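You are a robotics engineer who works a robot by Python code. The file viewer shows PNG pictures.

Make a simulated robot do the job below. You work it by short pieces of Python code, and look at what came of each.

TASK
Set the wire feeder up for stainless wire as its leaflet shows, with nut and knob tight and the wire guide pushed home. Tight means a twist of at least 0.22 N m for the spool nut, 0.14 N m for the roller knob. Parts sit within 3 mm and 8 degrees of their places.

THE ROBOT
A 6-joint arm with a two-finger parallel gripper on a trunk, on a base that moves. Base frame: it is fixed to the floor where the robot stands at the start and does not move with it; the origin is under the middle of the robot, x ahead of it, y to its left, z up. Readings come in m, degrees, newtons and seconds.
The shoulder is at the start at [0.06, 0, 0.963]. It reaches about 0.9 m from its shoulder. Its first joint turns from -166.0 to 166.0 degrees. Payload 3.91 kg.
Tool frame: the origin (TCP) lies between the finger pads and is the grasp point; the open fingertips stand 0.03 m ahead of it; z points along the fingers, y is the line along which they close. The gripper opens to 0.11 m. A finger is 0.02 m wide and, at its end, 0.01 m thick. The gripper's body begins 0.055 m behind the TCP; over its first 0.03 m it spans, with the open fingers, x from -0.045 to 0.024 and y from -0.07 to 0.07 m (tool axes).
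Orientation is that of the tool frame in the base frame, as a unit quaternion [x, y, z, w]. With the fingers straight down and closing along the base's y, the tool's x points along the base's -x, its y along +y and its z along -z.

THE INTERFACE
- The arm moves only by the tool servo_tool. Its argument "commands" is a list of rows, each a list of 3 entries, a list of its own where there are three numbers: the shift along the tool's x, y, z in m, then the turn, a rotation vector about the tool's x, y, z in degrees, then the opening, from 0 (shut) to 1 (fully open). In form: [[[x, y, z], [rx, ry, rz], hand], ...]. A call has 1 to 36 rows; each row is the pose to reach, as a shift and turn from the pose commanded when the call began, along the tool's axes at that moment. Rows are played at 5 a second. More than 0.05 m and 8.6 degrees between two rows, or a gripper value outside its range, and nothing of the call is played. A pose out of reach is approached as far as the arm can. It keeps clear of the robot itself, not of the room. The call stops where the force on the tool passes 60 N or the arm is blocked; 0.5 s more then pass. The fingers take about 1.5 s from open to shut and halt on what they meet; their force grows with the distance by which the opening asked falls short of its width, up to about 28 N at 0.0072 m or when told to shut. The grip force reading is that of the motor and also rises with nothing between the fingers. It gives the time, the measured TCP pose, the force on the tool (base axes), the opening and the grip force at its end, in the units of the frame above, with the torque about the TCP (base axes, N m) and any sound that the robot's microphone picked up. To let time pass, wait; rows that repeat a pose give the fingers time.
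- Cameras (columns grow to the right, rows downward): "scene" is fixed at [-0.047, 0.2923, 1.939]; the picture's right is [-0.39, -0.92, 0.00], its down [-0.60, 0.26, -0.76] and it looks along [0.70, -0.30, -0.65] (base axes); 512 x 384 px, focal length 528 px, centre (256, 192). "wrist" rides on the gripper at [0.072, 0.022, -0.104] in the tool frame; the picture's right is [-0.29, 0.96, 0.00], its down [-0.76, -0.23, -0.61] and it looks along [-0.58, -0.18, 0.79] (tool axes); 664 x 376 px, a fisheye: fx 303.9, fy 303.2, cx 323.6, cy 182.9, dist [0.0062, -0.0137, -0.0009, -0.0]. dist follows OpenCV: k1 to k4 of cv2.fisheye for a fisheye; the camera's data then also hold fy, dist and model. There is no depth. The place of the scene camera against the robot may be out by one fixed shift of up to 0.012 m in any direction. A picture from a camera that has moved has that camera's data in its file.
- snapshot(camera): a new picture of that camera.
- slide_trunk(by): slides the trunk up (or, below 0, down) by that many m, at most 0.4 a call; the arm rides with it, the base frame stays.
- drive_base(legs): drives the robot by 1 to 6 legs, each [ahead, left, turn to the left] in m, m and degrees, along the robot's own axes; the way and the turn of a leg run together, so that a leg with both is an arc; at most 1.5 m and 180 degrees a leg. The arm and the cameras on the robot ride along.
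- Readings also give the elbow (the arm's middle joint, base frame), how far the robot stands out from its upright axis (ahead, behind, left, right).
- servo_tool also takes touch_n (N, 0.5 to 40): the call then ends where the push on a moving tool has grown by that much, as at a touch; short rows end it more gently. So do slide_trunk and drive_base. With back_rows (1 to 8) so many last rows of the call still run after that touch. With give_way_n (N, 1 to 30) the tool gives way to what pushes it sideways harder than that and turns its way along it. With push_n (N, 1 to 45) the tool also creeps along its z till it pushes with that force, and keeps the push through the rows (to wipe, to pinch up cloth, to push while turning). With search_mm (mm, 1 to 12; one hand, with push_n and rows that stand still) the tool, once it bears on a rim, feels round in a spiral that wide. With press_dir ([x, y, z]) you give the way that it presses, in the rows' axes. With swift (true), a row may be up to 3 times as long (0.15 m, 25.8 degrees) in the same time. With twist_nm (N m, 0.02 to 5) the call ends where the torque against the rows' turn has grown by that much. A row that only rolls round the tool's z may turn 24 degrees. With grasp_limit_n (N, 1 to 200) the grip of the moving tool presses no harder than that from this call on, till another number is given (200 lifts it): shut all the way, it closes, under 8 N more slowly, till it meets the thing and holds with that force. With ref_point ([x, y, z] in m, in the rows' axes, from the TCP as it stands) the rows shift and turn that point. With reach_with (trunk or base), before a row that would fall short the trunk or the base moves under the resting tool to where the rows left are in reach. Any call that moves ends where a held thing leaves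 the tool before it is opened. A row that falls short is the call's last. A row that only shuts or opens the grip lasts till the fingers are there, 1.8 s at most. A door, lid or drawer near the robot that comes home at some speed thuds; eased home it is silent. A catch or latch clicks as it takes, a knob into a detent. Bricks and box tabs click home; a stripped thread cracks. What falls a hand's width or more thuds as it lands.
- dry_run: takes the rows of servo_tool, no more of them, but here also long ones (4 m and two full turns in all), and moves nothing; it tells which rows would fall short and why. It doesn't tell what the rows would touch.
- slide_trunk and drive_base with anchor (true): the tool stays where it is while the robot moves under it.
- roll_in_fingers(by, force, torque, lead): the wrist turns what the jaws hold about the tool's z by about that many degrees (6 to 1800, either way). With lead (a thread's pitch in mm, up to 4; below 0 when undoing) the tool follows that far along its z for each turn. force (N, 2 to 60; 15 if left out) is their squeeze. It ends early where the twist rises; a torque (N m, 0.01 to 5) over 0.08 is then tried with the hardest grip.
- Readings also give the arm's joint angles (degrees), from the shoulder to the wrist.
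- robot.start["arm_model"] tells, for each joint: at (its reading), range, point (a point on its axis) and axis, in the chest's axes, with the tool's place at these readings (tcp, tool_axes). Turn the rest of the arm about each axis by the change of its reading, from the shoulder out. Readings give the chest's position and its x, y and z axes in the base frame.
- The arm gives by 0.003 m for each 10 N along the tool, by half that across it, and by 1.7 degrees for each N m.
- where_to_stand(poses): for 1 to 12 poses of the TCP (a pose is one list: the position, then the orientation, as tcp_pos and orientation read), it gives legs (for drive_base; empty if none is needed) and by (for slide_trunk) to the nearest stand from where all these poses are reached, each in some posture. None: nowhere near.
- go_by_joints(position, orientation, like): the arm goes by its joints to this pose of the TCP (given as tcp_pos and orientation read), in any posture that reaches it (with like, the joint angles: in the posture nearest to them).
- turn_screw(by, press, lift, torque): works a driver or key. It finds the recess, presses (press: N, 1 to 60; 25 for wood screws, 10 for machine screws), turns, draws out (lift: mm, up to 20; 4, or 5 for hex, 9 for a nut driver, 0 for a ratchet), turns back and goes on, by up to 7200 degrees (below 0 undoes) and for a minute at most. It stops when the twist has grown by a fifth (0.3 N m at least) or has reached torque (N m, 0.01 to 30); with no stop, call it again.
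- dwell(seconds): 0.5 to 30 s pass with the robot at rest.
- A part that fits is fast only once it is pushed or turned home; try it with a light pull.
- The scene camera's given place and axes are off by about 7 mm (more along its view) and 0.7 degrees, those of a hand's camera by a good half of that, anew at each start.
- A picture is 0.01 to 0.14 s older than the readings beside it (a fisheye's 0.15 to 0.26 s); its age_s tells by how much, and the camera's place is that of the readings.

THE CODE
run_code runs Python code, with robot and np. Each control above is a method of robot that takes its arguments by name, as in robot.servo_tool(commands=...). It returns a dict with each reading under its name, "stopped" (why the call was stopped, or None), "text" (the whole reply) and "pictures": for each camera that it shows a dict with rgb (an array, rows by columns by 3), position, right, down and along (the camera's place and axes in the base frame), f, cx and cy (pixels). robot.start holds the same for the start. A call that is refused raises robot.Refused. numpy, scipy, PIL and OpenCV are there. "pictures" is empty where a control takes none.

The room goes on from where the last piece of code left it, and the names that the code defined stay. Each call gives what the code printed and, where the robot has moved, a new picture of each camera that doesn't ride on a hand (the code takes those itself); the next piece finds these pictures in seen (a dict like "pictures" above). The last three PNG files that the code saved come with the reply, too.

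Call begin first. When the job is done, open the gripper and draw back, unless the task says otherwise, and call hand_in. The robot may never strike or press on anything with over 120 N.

Request:
begin()

```text
The code runs in /workdir/runs/start0.
clock: 0.0
tcp_pos: [0.3948, 0.0421, 1.239]
orientation: [0.0, 1.0, 0.001, 0.001]
force: [0.0, 0.6, -1.3]
ft_torque: [0.0, 0.02, 0.0]
width: 0.1099
grasp_force: 0.0
joint angles: [-7.1, 7.9, 0.0, 56.7, 0.0, 115.2, 7.1]
elbow: [0.0821, 0.005, 1.3301]
trunk travel left (down, up): [-0.403, 0.187]
robot x, y, heading: [0.0054, -0.0002, 0.1]
stands out: [0.44, 0.296, 0.296, 0.296]
chest position: [-0.0006, 0.0, 0.9631]
chest axes: [[1.0, 0.0, -0.0003], [0.0, 1.0, -0.0005], [0.0003, 0.0005, 1.0]]
at 0 s; pictures: scene
```

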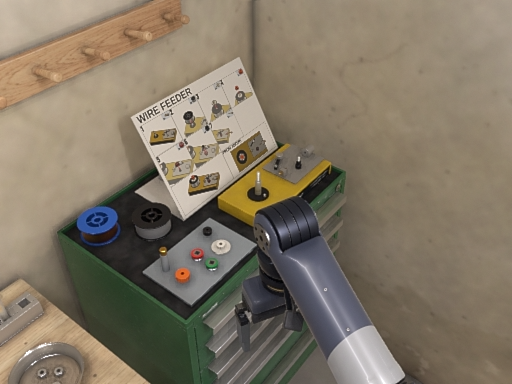

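```python
from PIL import Image
import cv2
print({k:v for k,v in robot.start.items() if k not in('pictures','text')})
for k,p in robot.start['pictures'].items():
    print(k,{a:b for a,b in p.items() if a!='rgb'})
r=robot.snapshot(camera='wrist')
p=r['pictures']['wrist']
print({a:b for a,b in p.items() if a!='rgb'})
Image.fromarray(p['rgb']).resize((1328,752),Image.LANCZOS).save('w.png')
s=robot.start['pictures']['scene']['rgb']
Image.fromarray(s).crop((40,40,360,330)).resize((1280,1160),Image.LANCZOS).save('s.png')
```

```text
{'stopped': None, 'clock': 0.0, 'tcp_pos': [0.3948, 0.0421, 1.239], 'orientation': [0.0, 1.0, 0.001, 0.001], 'force': [0.0, 0.6, -1.3], 'ft_torque': [0.0, 0.02, 0.0], 'width': 0.1099, 'grasp_force': 0.0, 'joint angles': [-7.1, 7.9, 0.0, 56.7, 0.0, 115.2, 7.1], 'elbow': [0.0821, 0.005, 1.3301], 'trunk travel left (down, up)': [-0.403, 0.187], 'robot x, y, heading': [0.0054, -0.0002, 0.1], 'stands out': [0.44, 0.296, 0.296, 0.296], 'chest position': [-0.0006, 0.0, 0.9631], 'chest axes': [[1.0, 0.0, -0.0003], [0.0, 1.0, -0.0005], [0.0003, 0.0005, 1.0]], 'arm_model': {'at': [-7.06, 7.94, 0.0, 56.69, 0.0, 115.16, 7.06], 'range': [[-164.0, 164.0], [-84.0, 118.0], [0.0, 0.0], [2.0, 152.0], [-164.0, 164.0], [-115.0, 115.0], [-172.0, 172.0]], 'point': [[0.0598, -0.0004, -0.1655], [0.0597, -0.0005, 0.0002], [0.0747, 0.0013, 0.1083], [0.08, 0.0018, 0.3648], [0.1892, 0.0154, 0.3838], [0.394, 0.0407, 0.4818], [0.3943, 0.0408, 0.4118]], 'axis': [[0.0003, 0.0005, -1.0], [-0.123, 0.9924, 0.0005], [0.0, 0.0, 0.0], [-0.123, 0.9924, 0.0005], [0.8966, 0.1109, 0.4288], [-0.123, 0.9924, 0.0004], [0.0039, 0.0009, -1.0]], 'slides': [False, False, False, False, False, False, False], 'tcp': [0.3948, 0.0409, 0.2768], 'tool_axes': [[-1.0, 0.0, -0.0039], [0.0, 1.0, 0.0009],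 [0.0039, 0.0009, -1.0]]}}
scene {'position': array([-0.047 ,  0.2923,  1.939 ]), 'right': array([-0.3931, -0.9195,  0.    ]), 'down': array([-0.6009,  0.2569, -0.7569]), 'along': array([ 0.6959, -0.2976, -0.6536]), 'f': 527.5, 'cx': 256.0, 'cy': 192.0, 'age_s': 0.111}
wrist {'position': array([0.3248, 0.0643, 1.3422]), 'right': array([2.912e-01, 9.567e-01, 5.000e-04]), 'down': array([ 0.7571, -0.2308,  0.6111]), 'along': array([ 0.5847, -0.1776, -0.7916]), 'f': 303.9, 'cx': 323.6, 'cy': 182.9, 'fy': 303.2, 'dist': array([ 0.0062, -0.0137, -0.0009, -0.    ]), 'model': 'fisheye', 'age_s': 0.218}
{'position': array([0.3248, 0.0643, 1.3422]), 'right': array([2.912e-01, 9.567e-01, 5.000e-04]), 'down': array([ 0.7571, -0.2308,  0.6111]), 'along': array([ 0.5847, -0.1776, -0.7916]), 'f': 303.9, 'cx': 323.6, 'cy': 182.9, 'fy': 303.2, 'dist': array([ 0.0062, -0.0137, -0.0009, -0.    ]), 'model': 'fisheye', 'age_s': 0.218}
at 0 s; pictures: w.png, s.png
```

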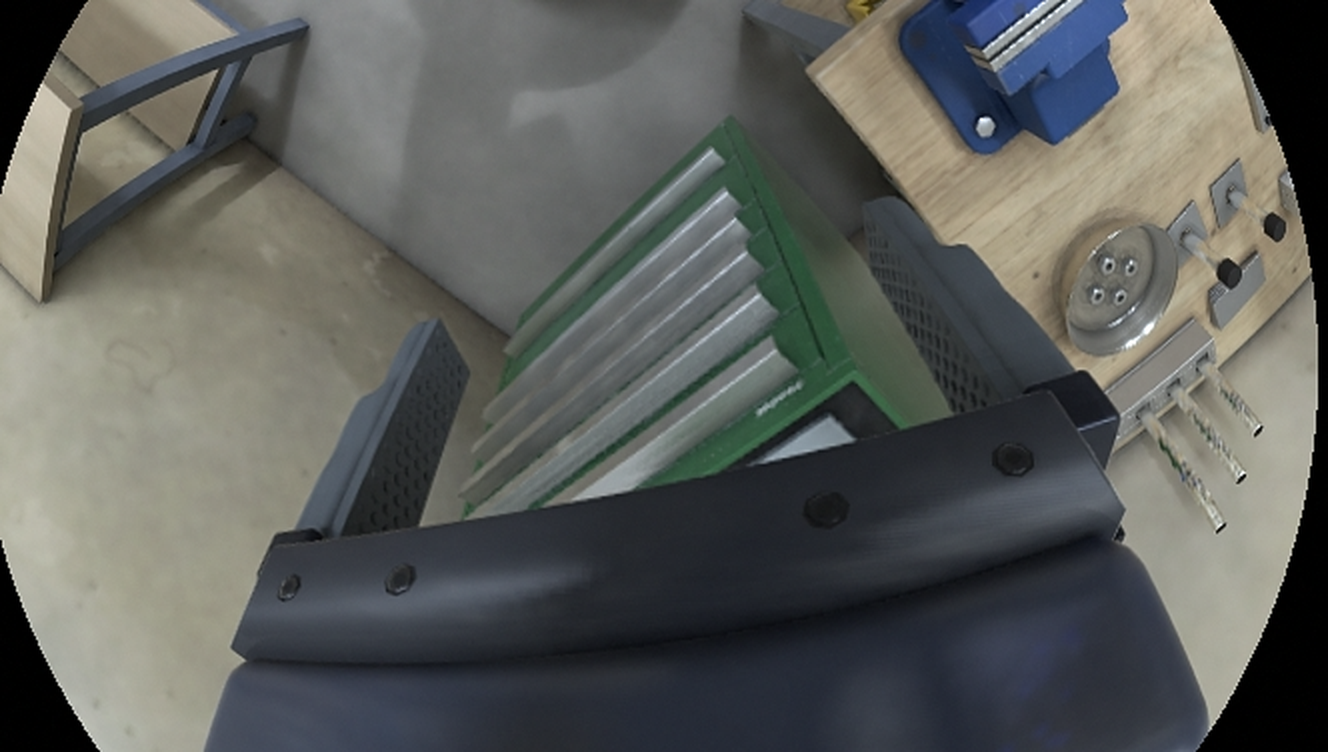

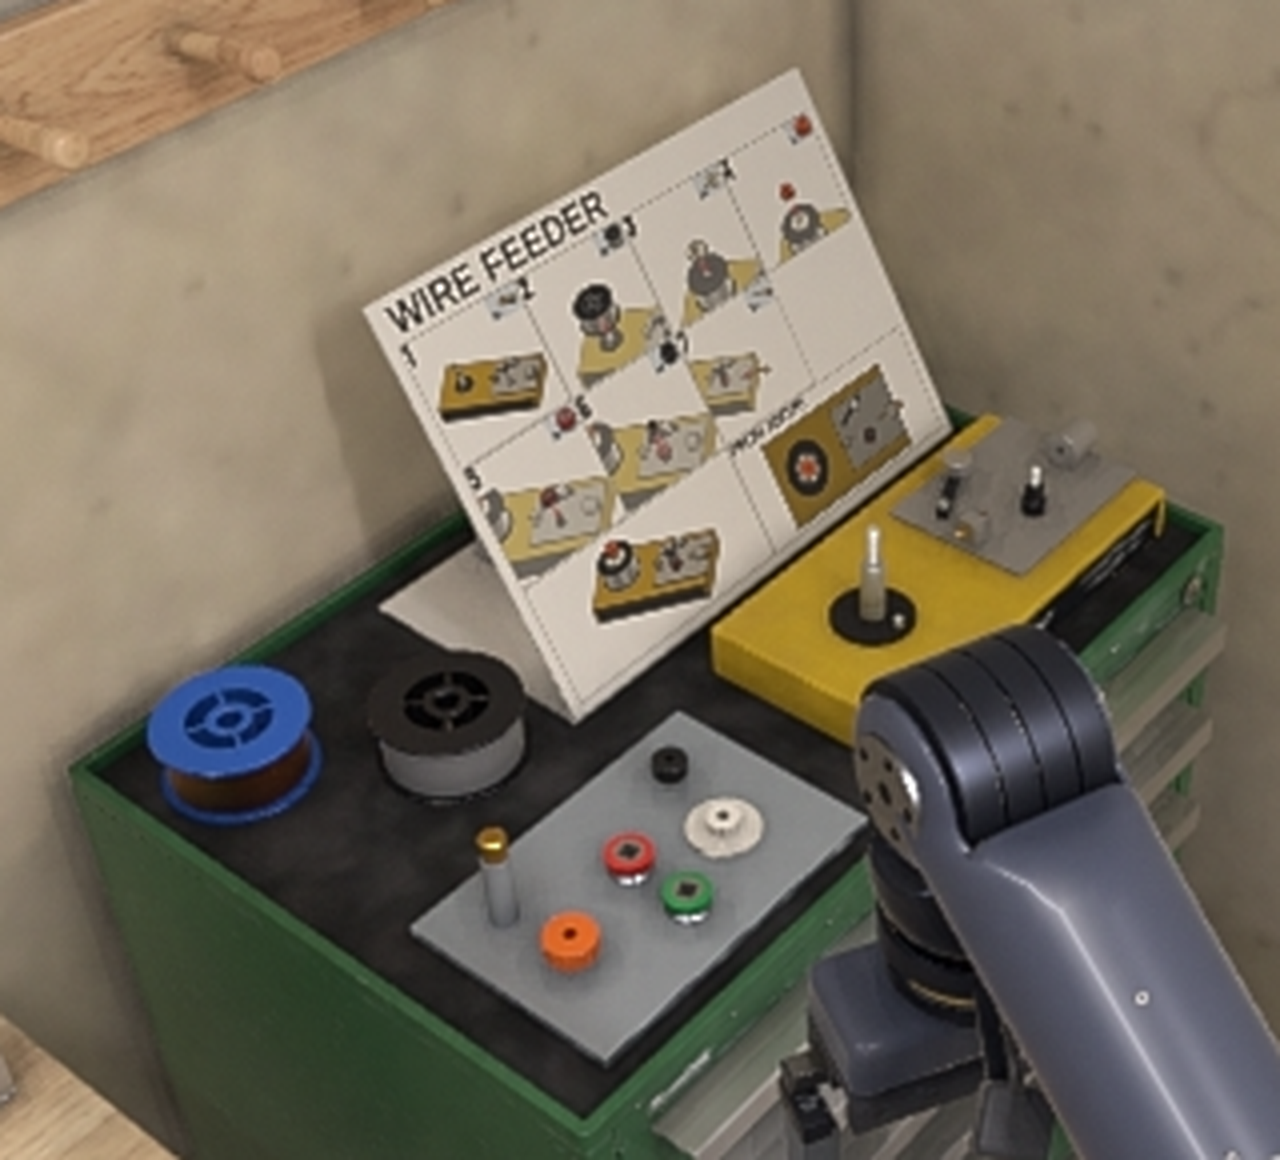

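```python
from scipy.spatial.transform import Rotation as Rot
import time
np.set_printoptions(precision=4,suppress=True,linewidth=150)
def ray(p,u,v):
    if p.get('model')=='fisheye':
        x=(u-p['cx'])/p['f']; y=(v-p['cy'])/p['fy']
        td=np.hypot(x,y); t=td; k=p['dist']
        for _ in range(20):
            t=td/(1+k[0]*t**2+k[1]*t**4+k[2]*t**6+k[3]*t**8)
        s=np.sin(t)/td if td>1e-9 else 1
        d=np.array([x*s,y*s,np.cos(t)])
    else:
        d=np.array([(u-p['cx'])/p['f'],(v-p['cy'])/p['f'],1.]); d/=np.linalg.norm(d)
    D=d[0]*np.array(p['right'])+d[1]*np.array(p['down'])+d[2]*np.array(p['along'])
    return np.array(p['position']),D/np.linalg.norm(D)
def proj(p,X):
    X=np.asarray(X,float)-np.array(p['position'])
    x=X@np.array(p['right']);y=X@np.array(p['down']);z=X@np.array(p['along'])
    if p.get('model')=='fisheye':
        r=np.hypot(x,y); t=np.arctan2(r,z); k=p['dist']
        td=t*(1+k[0]*t**2+k[1]*t**4+k[2]*t**6+k[3]*t**8)
        s=td/np.maximum(r,1e-12)
        return np.stack([p['cx']+p['f']*x*s,p['cy']+p['fy']*y*s],-1)
    return np.stack([p['cx']+p['f']*x/z,p['cy']+p['f']*y/z],-1)
def tri(obs):
    A=np.zeros((3,3));b=np.zeros(3)
    for p,u,v in obs:
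        o,d=ray(p,u,v); M=np.eye(3)-np.outer(d,d); A+=M;b+=M@o
    X=np.linalg.solve(A,b)
    return X,[np.round(proj(p,X)-[u,v],1) for p,u,v in obs]
def onz(p,u,v,z):
    o,d=ray(p,u,v); return o+d*(z-o[2])/d[2]
S0=robot.start['pictures']['scene'];W0=p
print(tri([(S0,186,322),(W0,428,186)]))
print(tri([(S0,192,305),(W0,417,208)]))
z=tri([(S0,186,322),(W0,428,186)])[0][2]
for n,(u,v) in dict(fl=(186,322),bl=(58,232),fr=(346,171),trayfl=(192,305),traybl=(143,272),traybr=(210,218),trayfr=(257,245),leafbl=(184,220),leafbr=(277,148),blue=(100,232),black=(153,228),feedbl=(219,208)).items():
    print(n,onz(S0,u,v,z))
```

```text
(array([0.6879, 0.1529, 0.9223]), [array([ 0.3, -3.4]), array([ 0.6, -4.3])])
(array([0.7143, 0.1263, 0.9427]), [array([ 1.1, -4.1]), array([ 1.7, -5.1])])
fl [0.679  0.1564 0.9223]
bl [1.0939 0.3881 0.9223]
fr [ 1.0174 -0.4655  0.9223]
trayfl [0.7193 0.129  0.9223]
traybl [0.8646 0.2107 0.9223]
traybr [ 0.9839 -0.009   0.9223]
trayfr [ 0.8375 -0.0888  0.9223]
leafbl [1.0047 0.0601 0.9223]
leafbr [ 1.2106 -0.32    0.9223]
blue [1.0492 0.2834 0.9223]
black [1.0077 0.1474 0.9223]
feedbl [ 1.0128 -0.0463  0.9223]
at 0 s; pictures: none, as the robot has not moved
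```

```python
for n,(u,v) in dict(wall1=(252,167),wall2=(125,72),benchfoot1=(153,11),benchfoot2=(126,62),cabfoot=(366,60),cabfoot2=(256,170),lbenchfoot=(373,6)).items():
    print(n,onz(W0,u,v,0))
for z in (0.8,0.9):
  for n,(u,v) in dict(lbench=(404,33),lbench2=(445,92),rb=(40,52),rb2=(22,150),rb3=(31,25)).items():
    print(z,n,onz(W0,u,v,z))
print(onz(S0,22,280,0.85),onz(S0,145,383,0.85))
for n,(u,v,z) in dict(spindle=(258,195,0.98),shaft=(298,167,0.99),sock=(309,152,1.0)).items(): print(n,onz(S0,u,v,z))
```

```text
wall1 [ 1.097  -0.5789  0.    ]
wall2 [ 0.3297 -1.0019  0.    ]
benchfoot1 [ 0.1306 -0.6955  0.    ]
benchfoot2 [ 0.2857 -0.9662 -0.    ]
cabfoot [0.7077 0.146  0.    ]
cabfoot2 [ 1.1222 -0.5658  0.    ]
lbenchfoot [0.4748 0.2367 0.    ]
0.8 lbench [0.4458 0.1763 0.8   ]
0.8 lbench2 [0.5785 0.2366 0.8   ]
0.8 rb [ 0.1461 -0.5928  0.8   ]
0.8 rb2 [ 0.3227 -0.9281  0.8   ]
0.8 rb3 [ 0.0652 -0.5864  0.8   ]
0.9 lbench [0.4235 0.1557 0.9   ]
0.9 lbench2 [0.5317 0.2048 0.9   ]
0.9 rb [ 0.179  -0.4716  0.9   ]
0.9 rb2 [ 0.3231 -0.745   0.9   ]
0.9 rb3 [ 0.1131 -0.4664  0.9   ]
[1.0283 0.5062 0.85  ] [0.6116 0.2793 0.85  ]
spindle [ 0.9602 -0.1445  0.98  ]
shaft [ 1.0178 -0.2961  0.99  ]
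sock [ 1.0586 -0.3526  1.    ]
at 0 s; pictures: none, as the robot has not moved
```

```python
def brief(r):
    print({k:r[k] for k in ('stopped','clock','tcp_pos','orientation','force','ft_torque','width','grasp_force','joint angles','robot x, y, heading') if k in r})
    for k in r:
        if 'sound' in k or 'heard' in k: print(k,r[k])
r=robot.slide_trunk(by=0.12);brief(r)
r=robot.drive_base(legs=[[0,0,28.5],[0.13,-0.2,0]]);print(r['text'])
def snap(name='w.png',sc=2,cam='wrist',rot=True):
    p=robot.snapshot(camera=cam)['pictures'][cam]
    if name:
        im=Image.fromarray(p['rgb']); im=im.resize((im.width*sc,im.height*sc),Image.LANCZOS); im.save(name)
    return p
W1=snap()
```

```text
{'stopped': None, 'clock': 1.9, 'tcp_pos': [0.3952, 0.0419, 1.3591], 'orientation': [0.0, 1.0, 0.001, 0.001], 'force': [1.0, -0.1, 0.2], 'ft_torque': [-0.03, -0.03, 0.02], 'width': 0.1099, 'grasp_force': 0.1, 'joint angles': [-7.0, 8.0, 0.0, 56.6, 0.0, 115.3, 7.0], 'robot x, y, heading': [0.0054, -0.0002, 0.1]}
clock: 5.4
tcp_pos: [0.5369, 0.1107, 1.3584]
orientation: [-0.245, 0.97, 0.0, 0.001]
force: [-0.6, 0.2, -0.7]
ft_torque: [-0.02, 0.01, 0.02]
width: 0.1099
grasp_force: 0.1
joint angles: [-7.0, 8.0, 0.0, 56.5, 0.0, 115.4, 7.0]
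elbow: [0.2766, -0.0708, 1.4468]
trunk travel left (down, up): [-0.522, 0.068]
robot x, y, heading: [0.2074, -0.1144, 28.1]
stands out: [0.44, 0.296, 0.296, 0.296]
chest position: [0.2077, -0.1134, 1.0825]
chest axes: [[0.8804, 0.4743, -0.0003], [-0.4743, 0.8804, -0.0004], [0.0001, 0.0006, 1.0]]
at 5 s; pictures: scene, w.png
```

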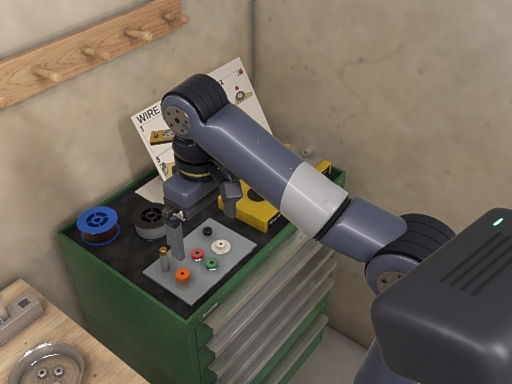

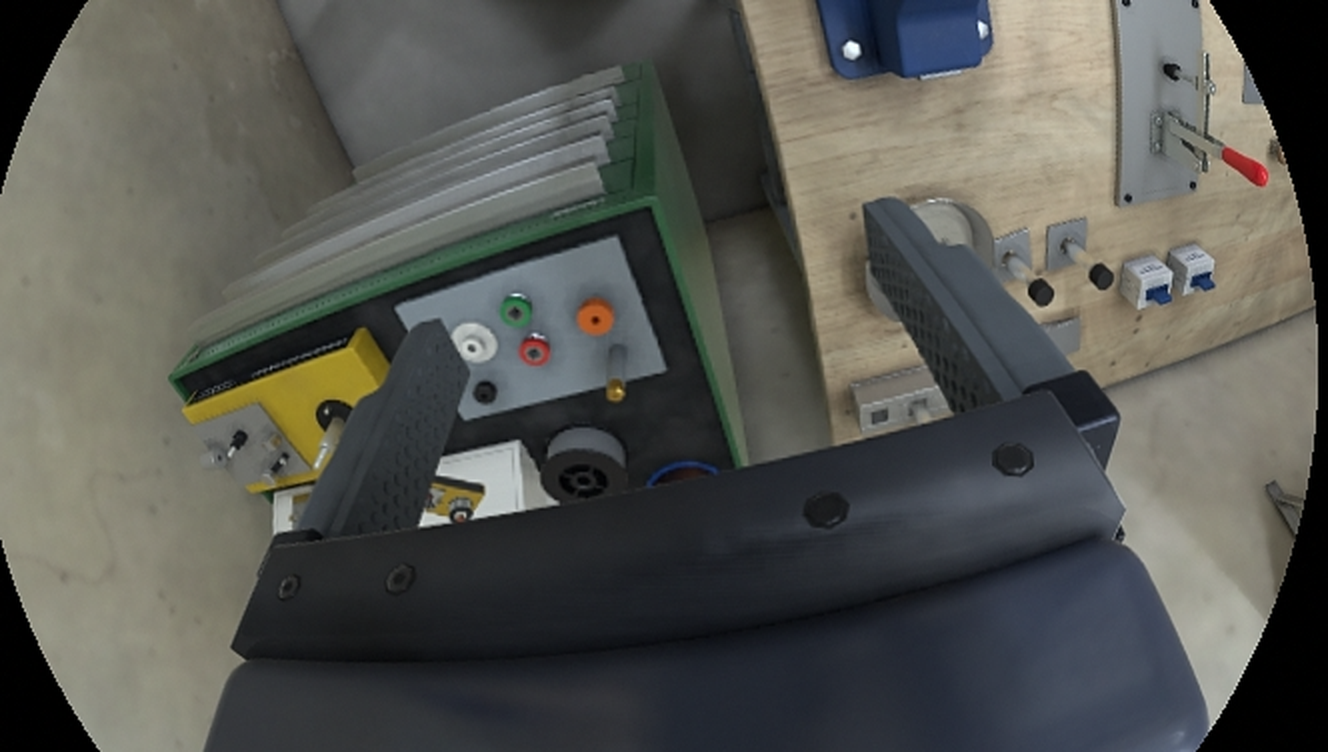

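```python
print(tri([(W0,428,186),(W1,327,99)]))
print(tri([(S0,346,171),(W1,85,189)]))
print(tri([(S0,192,305),(W0,417,208),(W1,309,118)]))
print(tri([(S0,143,272),(W1,333,186)]))
r=robot.drive_base(legs=[[0.12,-0.30,0]]);print(r['text'])
W2=snap()
```

```text
(array([0.6529, 0.1397, 0.9729]), [array([-0.5,  0.2]), array([0.5, 0. ])])
(array([ 0.9335, -0.4035,  1.0085]), [array([-0.4, -1.4]), array([ 0.3, -1.7])])
(array([0.7098, 0.1229, 0.9463]), [array([ 3. , -4.1]), array([ 0.1, -5.1]), array([3.4, 1.7])])
(array([0.9088, 0.2074, 0.8753]), [array([-0.3, -0.5]), array([-0.2, -0.6])])
clock: 7.6
tcp_pos: [0.7848, -0.0992, 1.3584]
orientation: [-0.245, 0.97, 0.0, 0.001]
force: [1.2, -0.4, -0.6]
ft_torque: [-0.03, 0.0, -0.02]
width: 0.1099
grasp_force: 0.0
joint angles: [-7.0, 8.0, 0.0, 56.5, 0.0, 115.4, 7.0]
elbow: [0.529, -0.2818, 1.4479]
trunk travel left (down, up): [-0.522, 0.068]
robot x, y, heading: [0.4585, -0.3232, 28.4]
stands out: [0.44, 0.296, 0.296, 0.296]
chest position: [0.4578, -0.3226, 1.0821]
chest axes: [[0.8803, 0.4744, -0.0002], [-0.4744, 0.8803, -0.0008], [-0.0002, 0.0008, 1.0]]
at 8 s; pictures: scene, w.png
```

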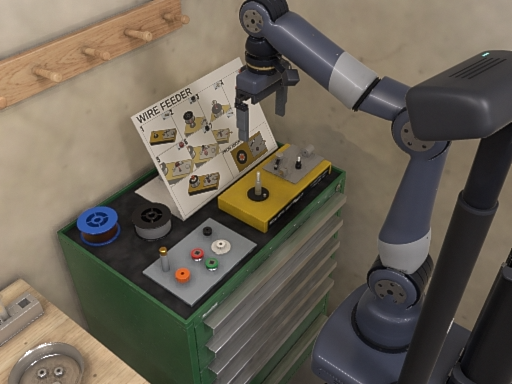

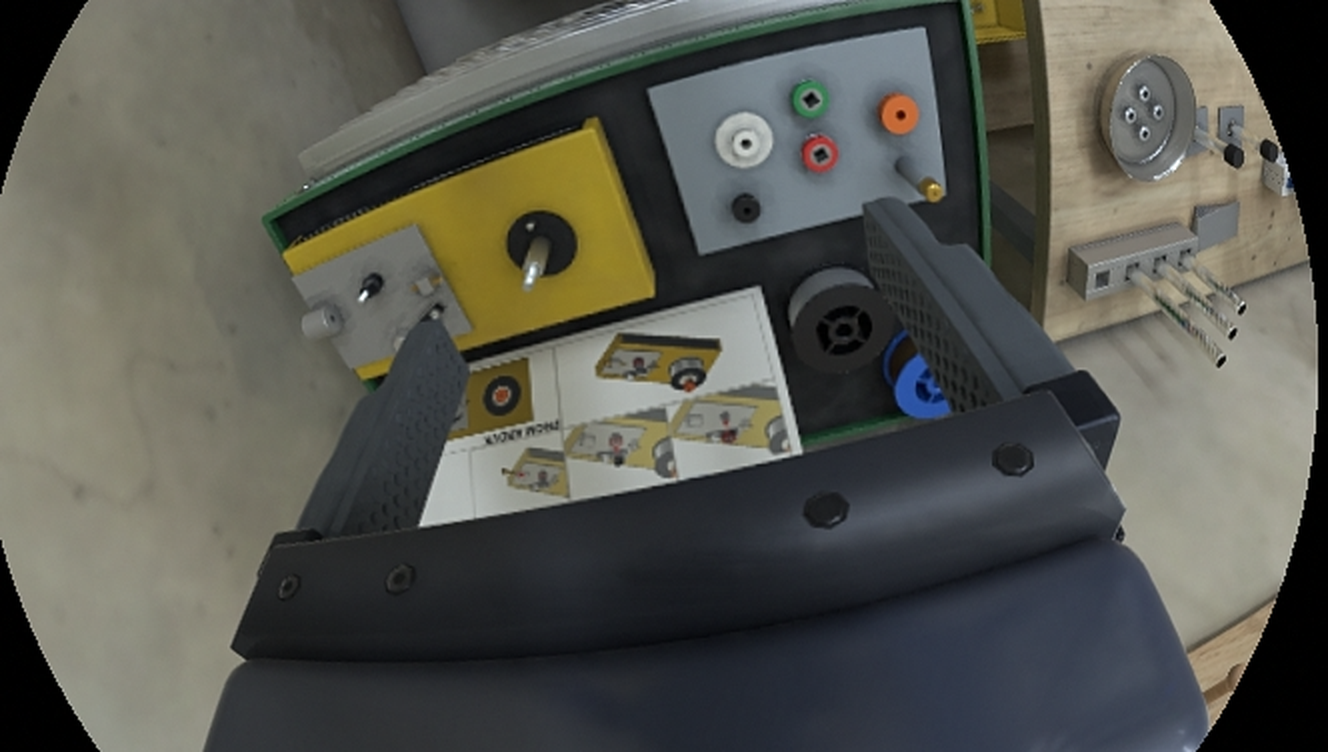

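```python
print('fr',tri([(W1,85,189),(W2,131,109)]),tri([(S0,346,171),(W1,85,189),(W2,131,109)]))
print('green',tri([(W1,258,156),(W2,405.5,50)]),tri([(S0,212,262.5),(W1,258,156),(W2,405.5,50)]))
print('orange',tri([(W1,297.5,160),(W2,450,57.5)]),tri([(S0,182.5,273.5),(W1,297.5,160),(W2,450,57.5)]))
print('black spool',tri([(W1,292,241),(W2,422,165)]),tri([(S0,152,215.5),(W1,292,241),(W2,422,165)]))
print('spindle tip',tri([(S0,258,172),(W2,264,144)]))
print('leaf bl',tri([(S0,184,220),(W1,260,220),(W2,380,143)]))
print('tray fl',tri([(S0,192,305),(W1,309,118),(W2,462,14)]))
print('tray fr',tri([(S0,257,245),(W1,197,153),(W2,324,45)]))
```

```text
fr (array([ 0.9785, -0.4487,  0.9715]), [array([-0.2, -0.1]), array([0.3, 0.2])]) (array([ 0.9743, -0.4412,  0.9722]), [array([ 2.2, -2.8]), array([ 1.2, -0.7]), array([ 2.9, -1.2])])
green (array([0.7862, 0.0335, 0.9835]), [array([0.2, 0.4]), array([-0.3, -0.4])]) (array([0.7926, 0.0406, 0.9649]), [array([ 3.9, -2.1]), array([ 5.2, -1.5]), array([-0.1,  1.8])])
orange (array([0.7751, 0.1082, 0.9917]), [array([0. , 0.1]), array([-0.1, -0.1])]) (array([0.7821, 0.1187, 0.9708]), [array([ 4. , -2.1]), array([ 5.6, -1.9]), array([-0.6,  2.2])])
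black spool (array([0.9769, 0.1258, 1.0121]), [array([-0.2, -0.2]), array([0.2, 0.3])]) (array([0.9933, 0.1375, 0.9883]), [array([ 2.9, -2.8]), array([ 4.7, -2.5]), array([-0.8,  1.2])])
spindle tip (array([ 0.9735, -0.1554,  1.0458]), [array([1.9, 0.7]), array([2.2, 2.4])])
leaf bl (array([0.9867, 0.0549, 0.945 ]), [array([ 3.1, -2.3]), array([ 4.4, -1.8]), array([-0.4,  1.1])])
tray fl (array([0.7011, 0.1243, 0.9488]), [array([ 3.5, -1.8]), array([ 4.9, -1.7]), array([-0.4,  2.2])])
tray fr (array([ 0.8172, -0.0909,  0.9517]), [array([ 3.9, -2.8]), array([ 5.1, -1.5]), array([0.7, 0.9])])
at 8 s; pictures: none, as the robot has not moved
```

```python
from scipy.spatial.transform import Slerp
HD=28.4; RK=Rot.from_euler('z',HD,degrees=True).as_matrix(); OK_=np.array([0.4585,-0.3232,0])
def toK(X): return (np.asarray(X)-OK_)@RK
def fromK(X): return np.asarray(X)@RK.T+OK_
ST={'r':r,'hand':1.0}
def upd(r):
    if 'tcp_pos' in r: ST['r']=r
    return r
def pose():
    r=ST['r']; return toK(r['tcp_pos']), RK.T@Rot.from_quat(r['orientation']).as_matrix()
RD=np.diag([-1.,1,-1])
def ori(yaw=0,pitch=0,roll=0):
    # fingers down; pitch>0 swings fingers forward (+x) before the yaw about vertical
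    return Rot.from_euler('z',yaw,degrees=True).as_matrix()@Rot.from_euler('y',-pitch,degrees=True).as_matrix()@Rot.from_euler('x',roll,degrees=True).as_matrix()@RD
def rows_to(P,R,hand,step=0.03,astep=7,P0=None,R0=None,minrows=1):
    if P0 is None: P0,R0=pose()
    d=R0.T@(np.asarray(P,float)-P0); rv=Rot.from_matrix(R0.T@R).as_rotvec(degrees=True)
    n=int(max(minrows,np.ceil(np.linalg.norm(d)/step),np.ceil(np.linalg.norm(rv)/astep)))
    return [[list(map(float,d*i/n)),list(map(float,rv*i/n)),float(hand)] for i in range(1,n+1)]
def show(r=None):
    r=r or ST['r']; P,R=pose()
    e=Rot.from_matrix(R@RD).as_euler('ZYX',degrees=True)
    print('P',P,'ypr',np.round([e[0],-e[1],e[2]],1),'F',np.round(np.array(r['force'])@RK,1),'T',np.round(np.array(r['ft_torque'])@RK,2),'w',r['width'],'g',r['grasp_force'],'q',r['joint angles'],'stop',r['stopped'],'t',r['clock'])
    known=('clock','tcp_pos','orientation','force','ft_torque','width','grasp_force','joint angles','elbow','trunk travel','robot x','stands out','chest')
    ex=[l for l in r['text'].split('\n') if not l.startswith(known)]
    if ex: print('   >>',' | '.join(ex))
def goto(P,R=None,hand=None,step=0.03,astep=7,quiet=False,**kw):
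    if hand is None: hand=ST['hand']
    ST['hand']=hand
    if R is None: R=pose()[1]
    while True:
        rows=rows_to(P,R,hand,step,astep)
        more=len(rows)>36
        r=upd(robot.servo_tool(commands=rows[:36],**kw))
        if not more or r['stopped']: break
    if not quiet or r['stopped']: show()
    return r
def dry(P,R):
    rows=rows_to(P,R,1,0.05,10)[:36]
    print(robot.dry_run(commands=rows)['text'])
def camK(p):
    q=dict(p); q['position']=toK(p['position'])
    for k in('right','down','along'): q[k]=np.array(p[k])@RK
    return q
def snap(name='w.png',sc=2,cam='wrist',rot=False):
    rr=robot.snapshot(camera=cam); p=camK(rr['pictures'][cam]); p['P'],p['R']=pose()
    if name:
        im=Image.fromarray(p['rgb']); im=im.resize((im.width*sc,im.height*sc),Image.LANCZOS)
        if rot: im=im.rotate(180)
        im.save(name)
    return p
def rect(p,center,fov,name,size=(1200,900),up=(0,0,1)):
    # pinhole view from the same place, looking at the point center
    o=p['position']; a=np.asarray(center)-o; a/=np.linalg.norm(a)
    rt=np.cross(a,up); rt/=np.linalg.norm(rt); dn=np.cross(a,rt)
    f=size[0]/2/np.tan(np.radians(fov/2))
    uu,vv=np.meshgrid(np.arange(size[0])-size[0]/2,np.arange(size[1])-size[1]/2)
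    X=o+uu[...,None]*rt/f+vv[...,None]*dn/f+a
    m=proj(p,X).astype(np.float32)
    im=cv2.remap(p['rgb'],m[...,0],m[...,1],cv2.INTER_CUBIC)
    if name: Image.fromarray(im).save(name)
    return dict(rgb=im,position=o,right=rt,down=dn,along=a,f=f,cx=size[0]/2,cy=size[1]/2)
show()
dry([0.52,-0.12,1.25],ori(0,40))
```

```text
P [0.3936 0.0418 1.3584] ypr [-0.   0.1 -0. ] F [ 0.9 -0.9 -0.6] T [-0.03  0.01 -0.02] w 0.1099 g 0.0 q [-7.0, 8.0, 0.0, 56.5, 0.0, 115.4, 7.0] stop None t 7.6
every row is in reach
at 8 s; pictures: scene
```

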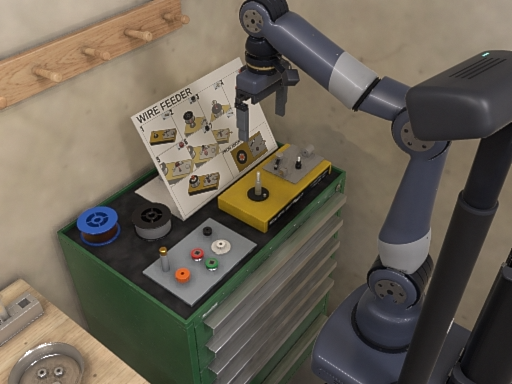

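```python
goto([0.52,-0.12,1.25],ori(0,35))
L0=snap(rot=True)
_=rect(L0,[0.70,-0.12,1.10],85,'r.png',(1400,1000))
```

```text
P [ 0.5208 -0.1205  1.251 ] ypr [-0.1 35.   0.3] F [-0.3  0.4 -0.9] T [ 0.02 -0.02 -0.01] w 0.1099 g 0.0 q [19.4, 9.2, 0.0, 80.3, 13.4, 57.7, -23.3] stop None t 9.8
   >> joints allow a turn about the tool's z of: [190.0, -150.0]
at 10 s; pictures: scene, w.png, r.png
```

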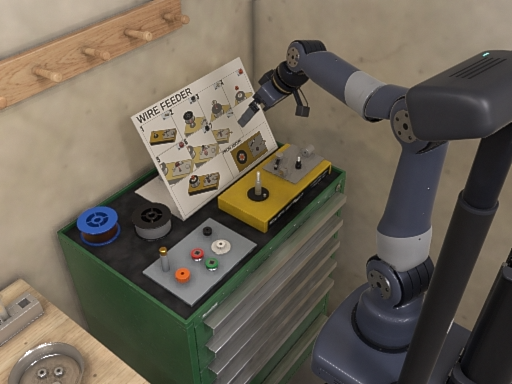

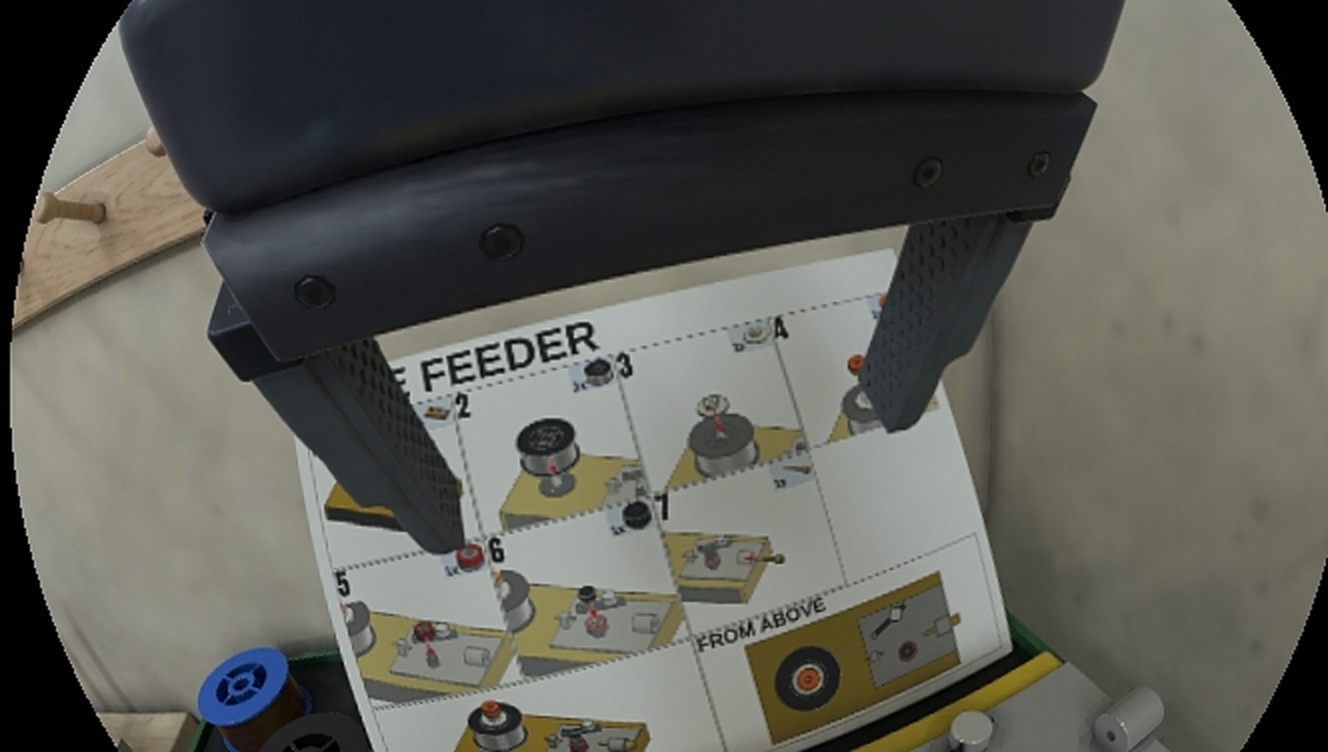

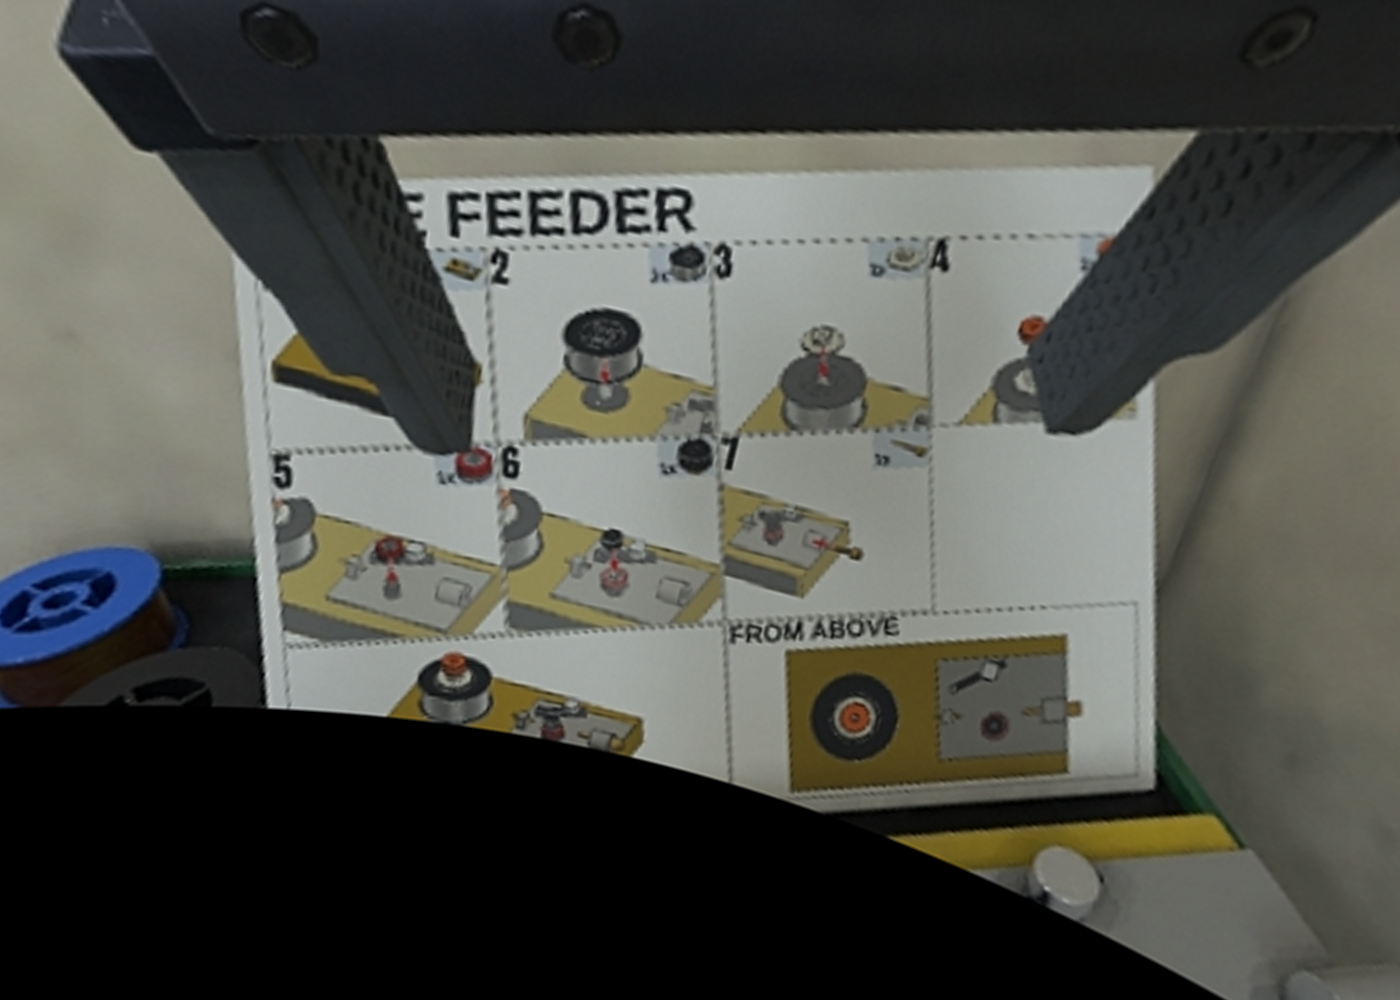

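```python
W2k=camK(W2); S0k=camK(S0)
a=tri([(W2k,251,197.5),(L0,260,36)]);b=tri([(W2k,364.5,218),(L0,451.5,60)]);c=tri([(W2k,252.5,235),(L0,275,96.5)])
print(a,b,c,sep='\n')
n=np.cross(b[0]-a[0],c[0]-a[0]);n/=np.linalg.norm(n);print(n)
def onplane(p,u,v,X,n):
    o,d=ray(p,u,v);return o+d*((X-o)@n)/(d@n)
for uv in [(893,249),(1012,652),(297,435)]:
    print(onplane(L0,(1328-uv[0])/2-.5,(752-uv[1])/2-.5,a[0],n))
print(tri([(S0k,239,57),(L0,217,251)]))
```

```text
(array([ 0.6571, -0.1933,  0.9984]), [array([ 0.1, -0.6]), array([-0.,  1.])])
(array([0.6969, 0.0239, 1.083 ]), [array([ 0.1, -0.7]), array([-0.2,  1. ])])
(array([ 0.6939, -0.1938,  1.0711]), [array([-0.,  0.]), array([0., 0.])])
[ 0.892   0.0124 -0.4518]
[ 0.7758 -0.3399  1.2287]
[ 0.636  -0.3503  0.9525]
[0.7562 0.0796 1.2016]
(array([ 0.7929, -0.3399,  1.2189]), [array([ 2.9, -2.9]), array([ 5.6, -5.5])])
at 10 s; pictures: none, as the robot has not moved
```

```python
LP=a[0].copy();LN=n.copy()
def leafpt(y,z): return np.array([LP[0]+(z-LP[2])*0.506-(y-LP[1])*0.0139,y,z])
Ls=[]
for i,(y,z) in enumerate([(-0.075,1.145),(-0.24,1.145),(-0.17,1.075)]):
    c0=leafpt(y,z)
    goto(c0+np.array([-0.053,-0.01,0.044]),ori(0,35))
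    p=snap(None);Ls.append(p)
    rect(p,c0,60,f'l{i}.png',(1300,900))
```

```text
P [ 0.6757 -0.0838  1.1878] ypr [ 0.1 35.3 -0.2] F [-0.3  0.9 -0.5] T [-0.03 -0.01  0.01] w 0.1099 g 0.1 q [9.6, 32.7, 0.0, 60.3, 6.8, 52.3, -12.2] stop None t 12.2
   >> joints allow a turn about the tool's z of: [180.0, -160.0]
P [ 0.6809 -0.2514  1.1899] ypr [ 0.1 35.1 -0. ] F [ 0.4 -0.5 -0.7] T [-0.02  0.01  0.  ] w 0.1099 g 0.2 q [26.6, 42.8, 0.0, 43.9, 16.9, 62.3, -30.5] stop None t 14.1
   >> joints allow a turn about the tool's z of: [200.0, -140.0]
P [ 0.6409 -0.1801  1.1197] ypr [ 0.1 35.2 -0.2] F [0.4 0.1 0. ] T [-0.01  0.    0.  ] w 0.1099 g 0.1 q [21.1, 34.2, 0.0, 70.1, 17.4, 43.7, -30.4] stop None t 15.3
   >> joints allow a turn about the tool's z of: [200.0, -140.0]
at 15 s; pictures: scene, l0.png, l1.png, l2.png
```

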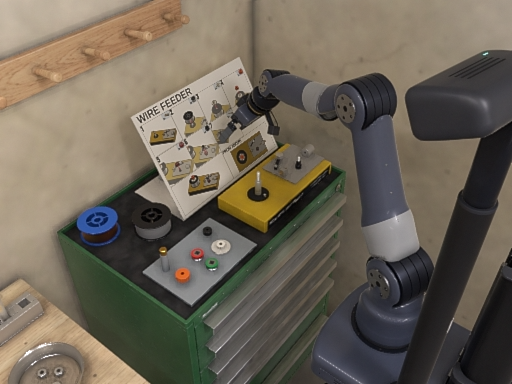

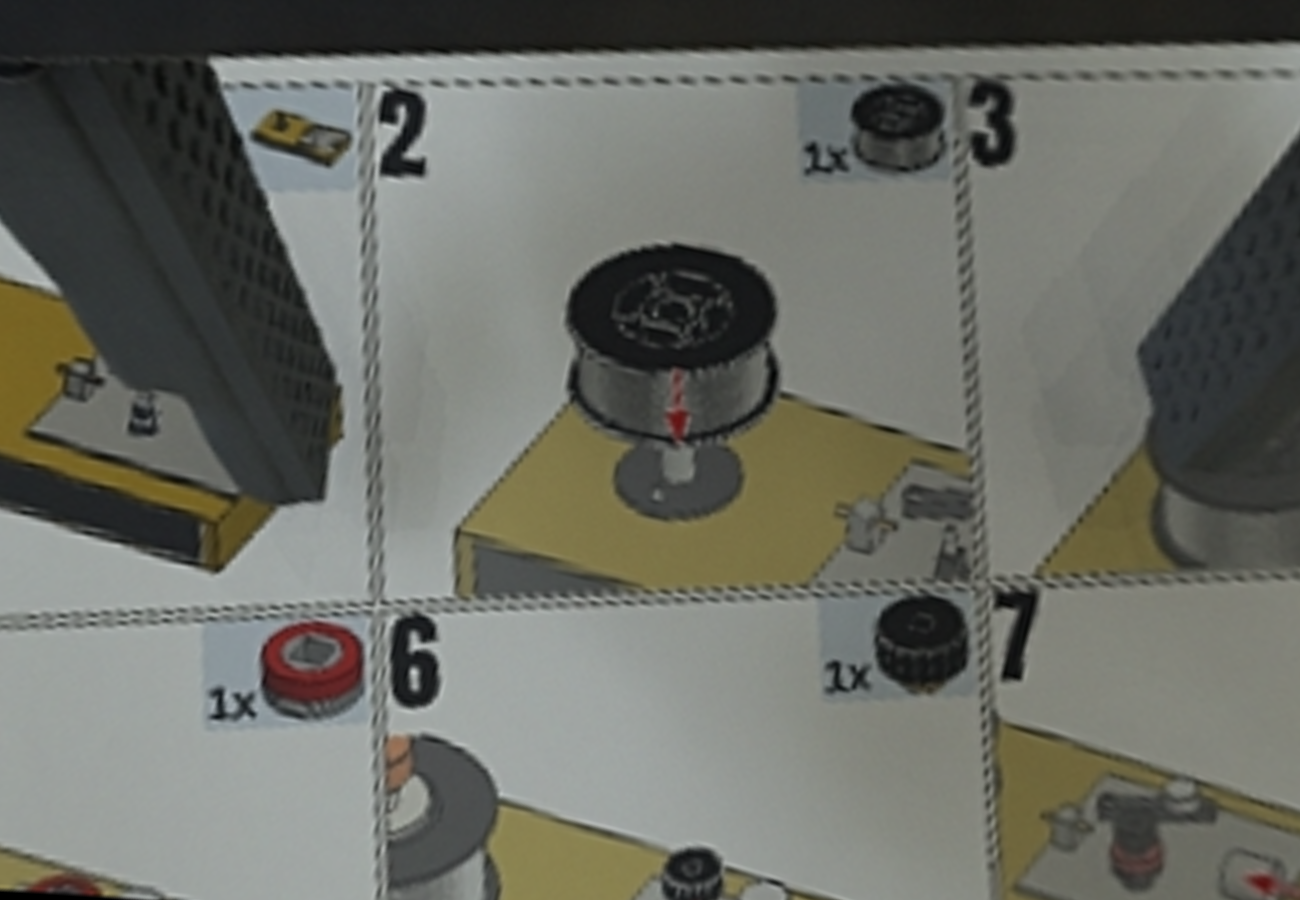

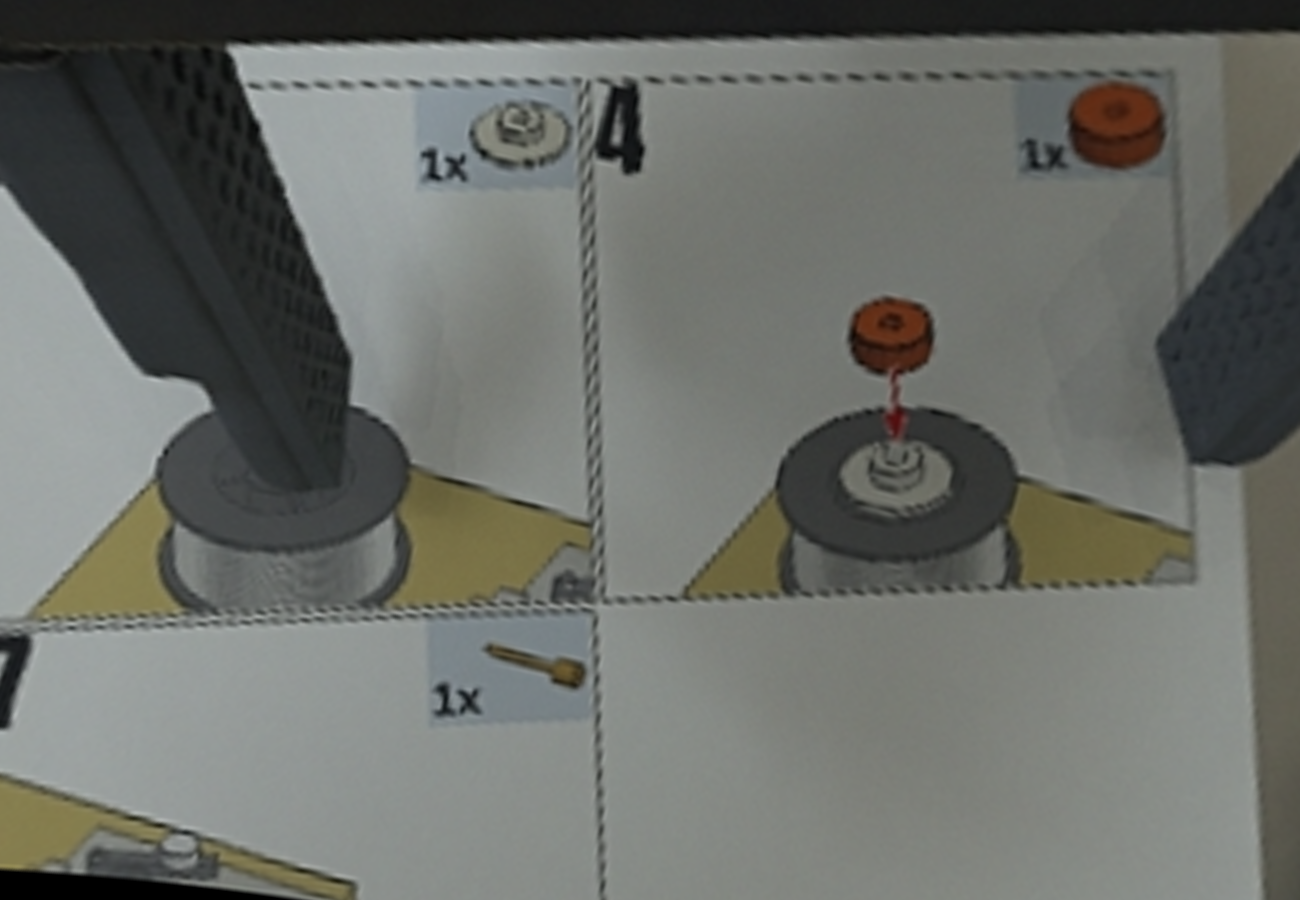

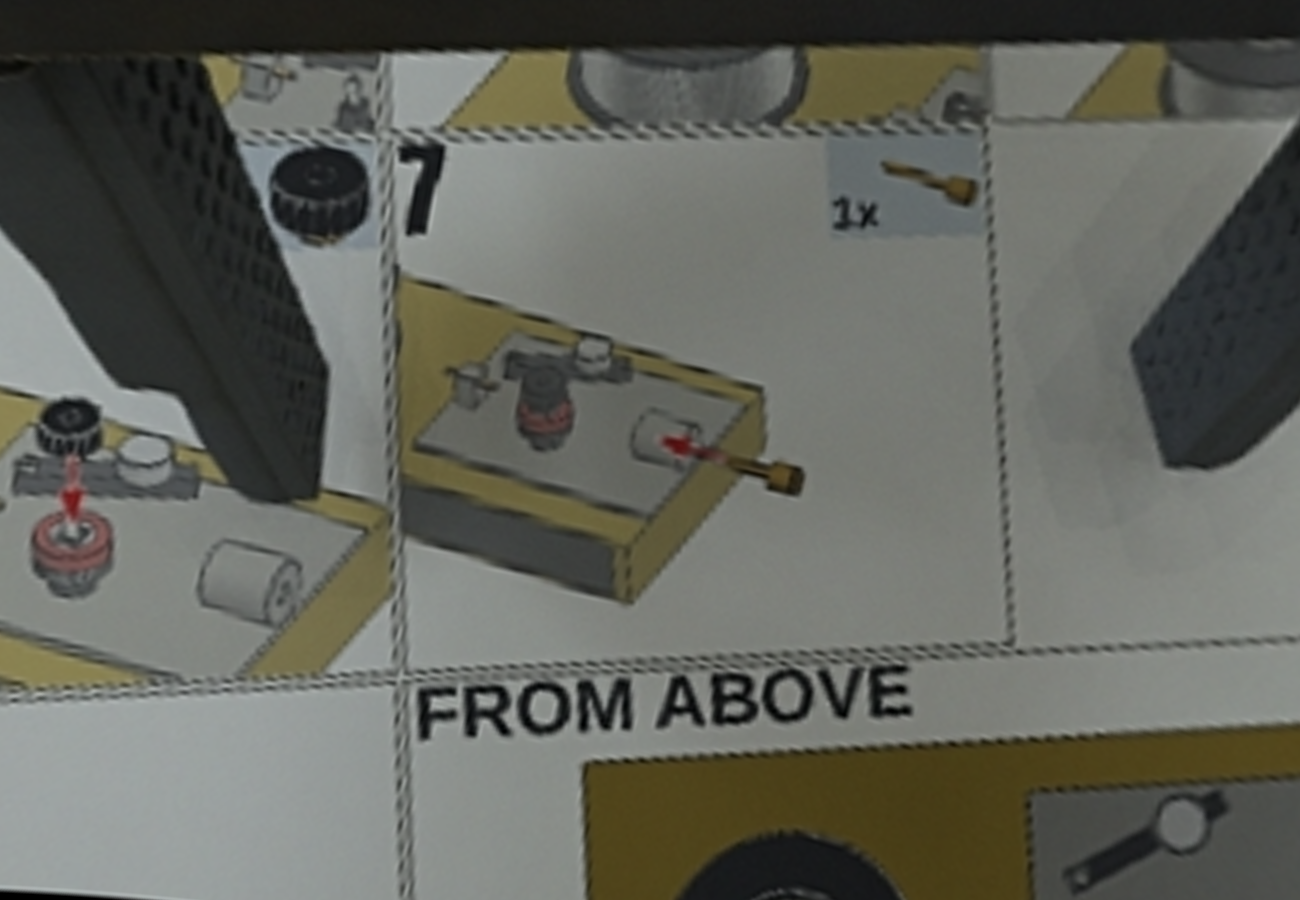

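```python
goto([0.635,-0.01,1.13],ori(0,28)); p=snap(None);Ls.append(p); rect(p,leafpt(-0.01,1.06),65,'l0.png',(1300,900))
goto([0.615,-0.04,1.105],ori(0,10)); p=snap(None);Ls.append(p); rect(p,leafpt(-0.04,1.0),50,'l1.png',(1300,900))
goto([0.615,-0.04,1.13],ori(0,10))
goto([0.615,-0.245,1.13],ori(0,10))
goto([0.615,-0.245,1.105],ori(0,10)); p=snap(None);Ls.append(p); rect(p,leafpt(-0.24,1.0),50,'l2.png',(1300,900))
```

```text
P [ 0.636  -0.0099  1.1305] ypr [-0.6 27.5  0.2] F [0.3 0.3 0.3] T [-0.07  0.    0.02] w 0.1099 g 0.0 q [1.2, 30.4, 0.0, 71.4, 0.8, 50.7, -1.3] stop None t 17.0
   >> joints allow a turn about the tool's z of: [170.0, -170.0]
P [ 0.6162 -0.0402  1.1064] ypr [ 0.1 10.1  0.2] F [0.4 0.5 0.4] T [-0.02  0.02 -0.01] w 0.1099 g 0.1 q [4.5, 36.8, 0.0, 62.5, 1.0, 70.7, -5.0] stop None t 18.0
   >> joints allow a turn about the tool's z of: [170.0, -160.0]
P [ 0.6131 -0.0384  1.1276] ypr [ 0.1 10.2  0. ] F [0.3 0.4 0.1] T [-0.01  0.02  0.03] w 0.1099 g 0.0 q [4.4, 35.7, 0.0, 60.2, 0.9, 74.0, -4.8] stop None t 18.7
   >> joints allow a turn about the tool's z of: [170.0, -160.0]
P [ 0.6167 -0.2477  1.132 ] ypr [ 0.3  9.7 -0.1] F [-0.7  0.4  0.8] T [ 0.02 -0.01  0.02] w 0.1099 g 0.0 q [25.4, 46.0, 0.0, 42.6, 4.2, 82.5, -25.9] stop None t 20.5
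   >> joints allow a turn about the tool's z of: [190.0, -140.0]
P [ 0.6144 -0.2444  1.1048] ypr [-0.  10.  -0.2] F [ 0.2 -0.1 -0.2] T [ 0.    0.02 -0.03] w 0.1099 g 0.1 q [25.2, 45.7, 0.0, 47.8, 4.2, 77.3, -25.7] stop None t 21.1
   >> joints allow a turn about the tool's z of: [190.0, -140.0]
at 21 s; pictures: scene, l0.png, l1.png, l2.png
```

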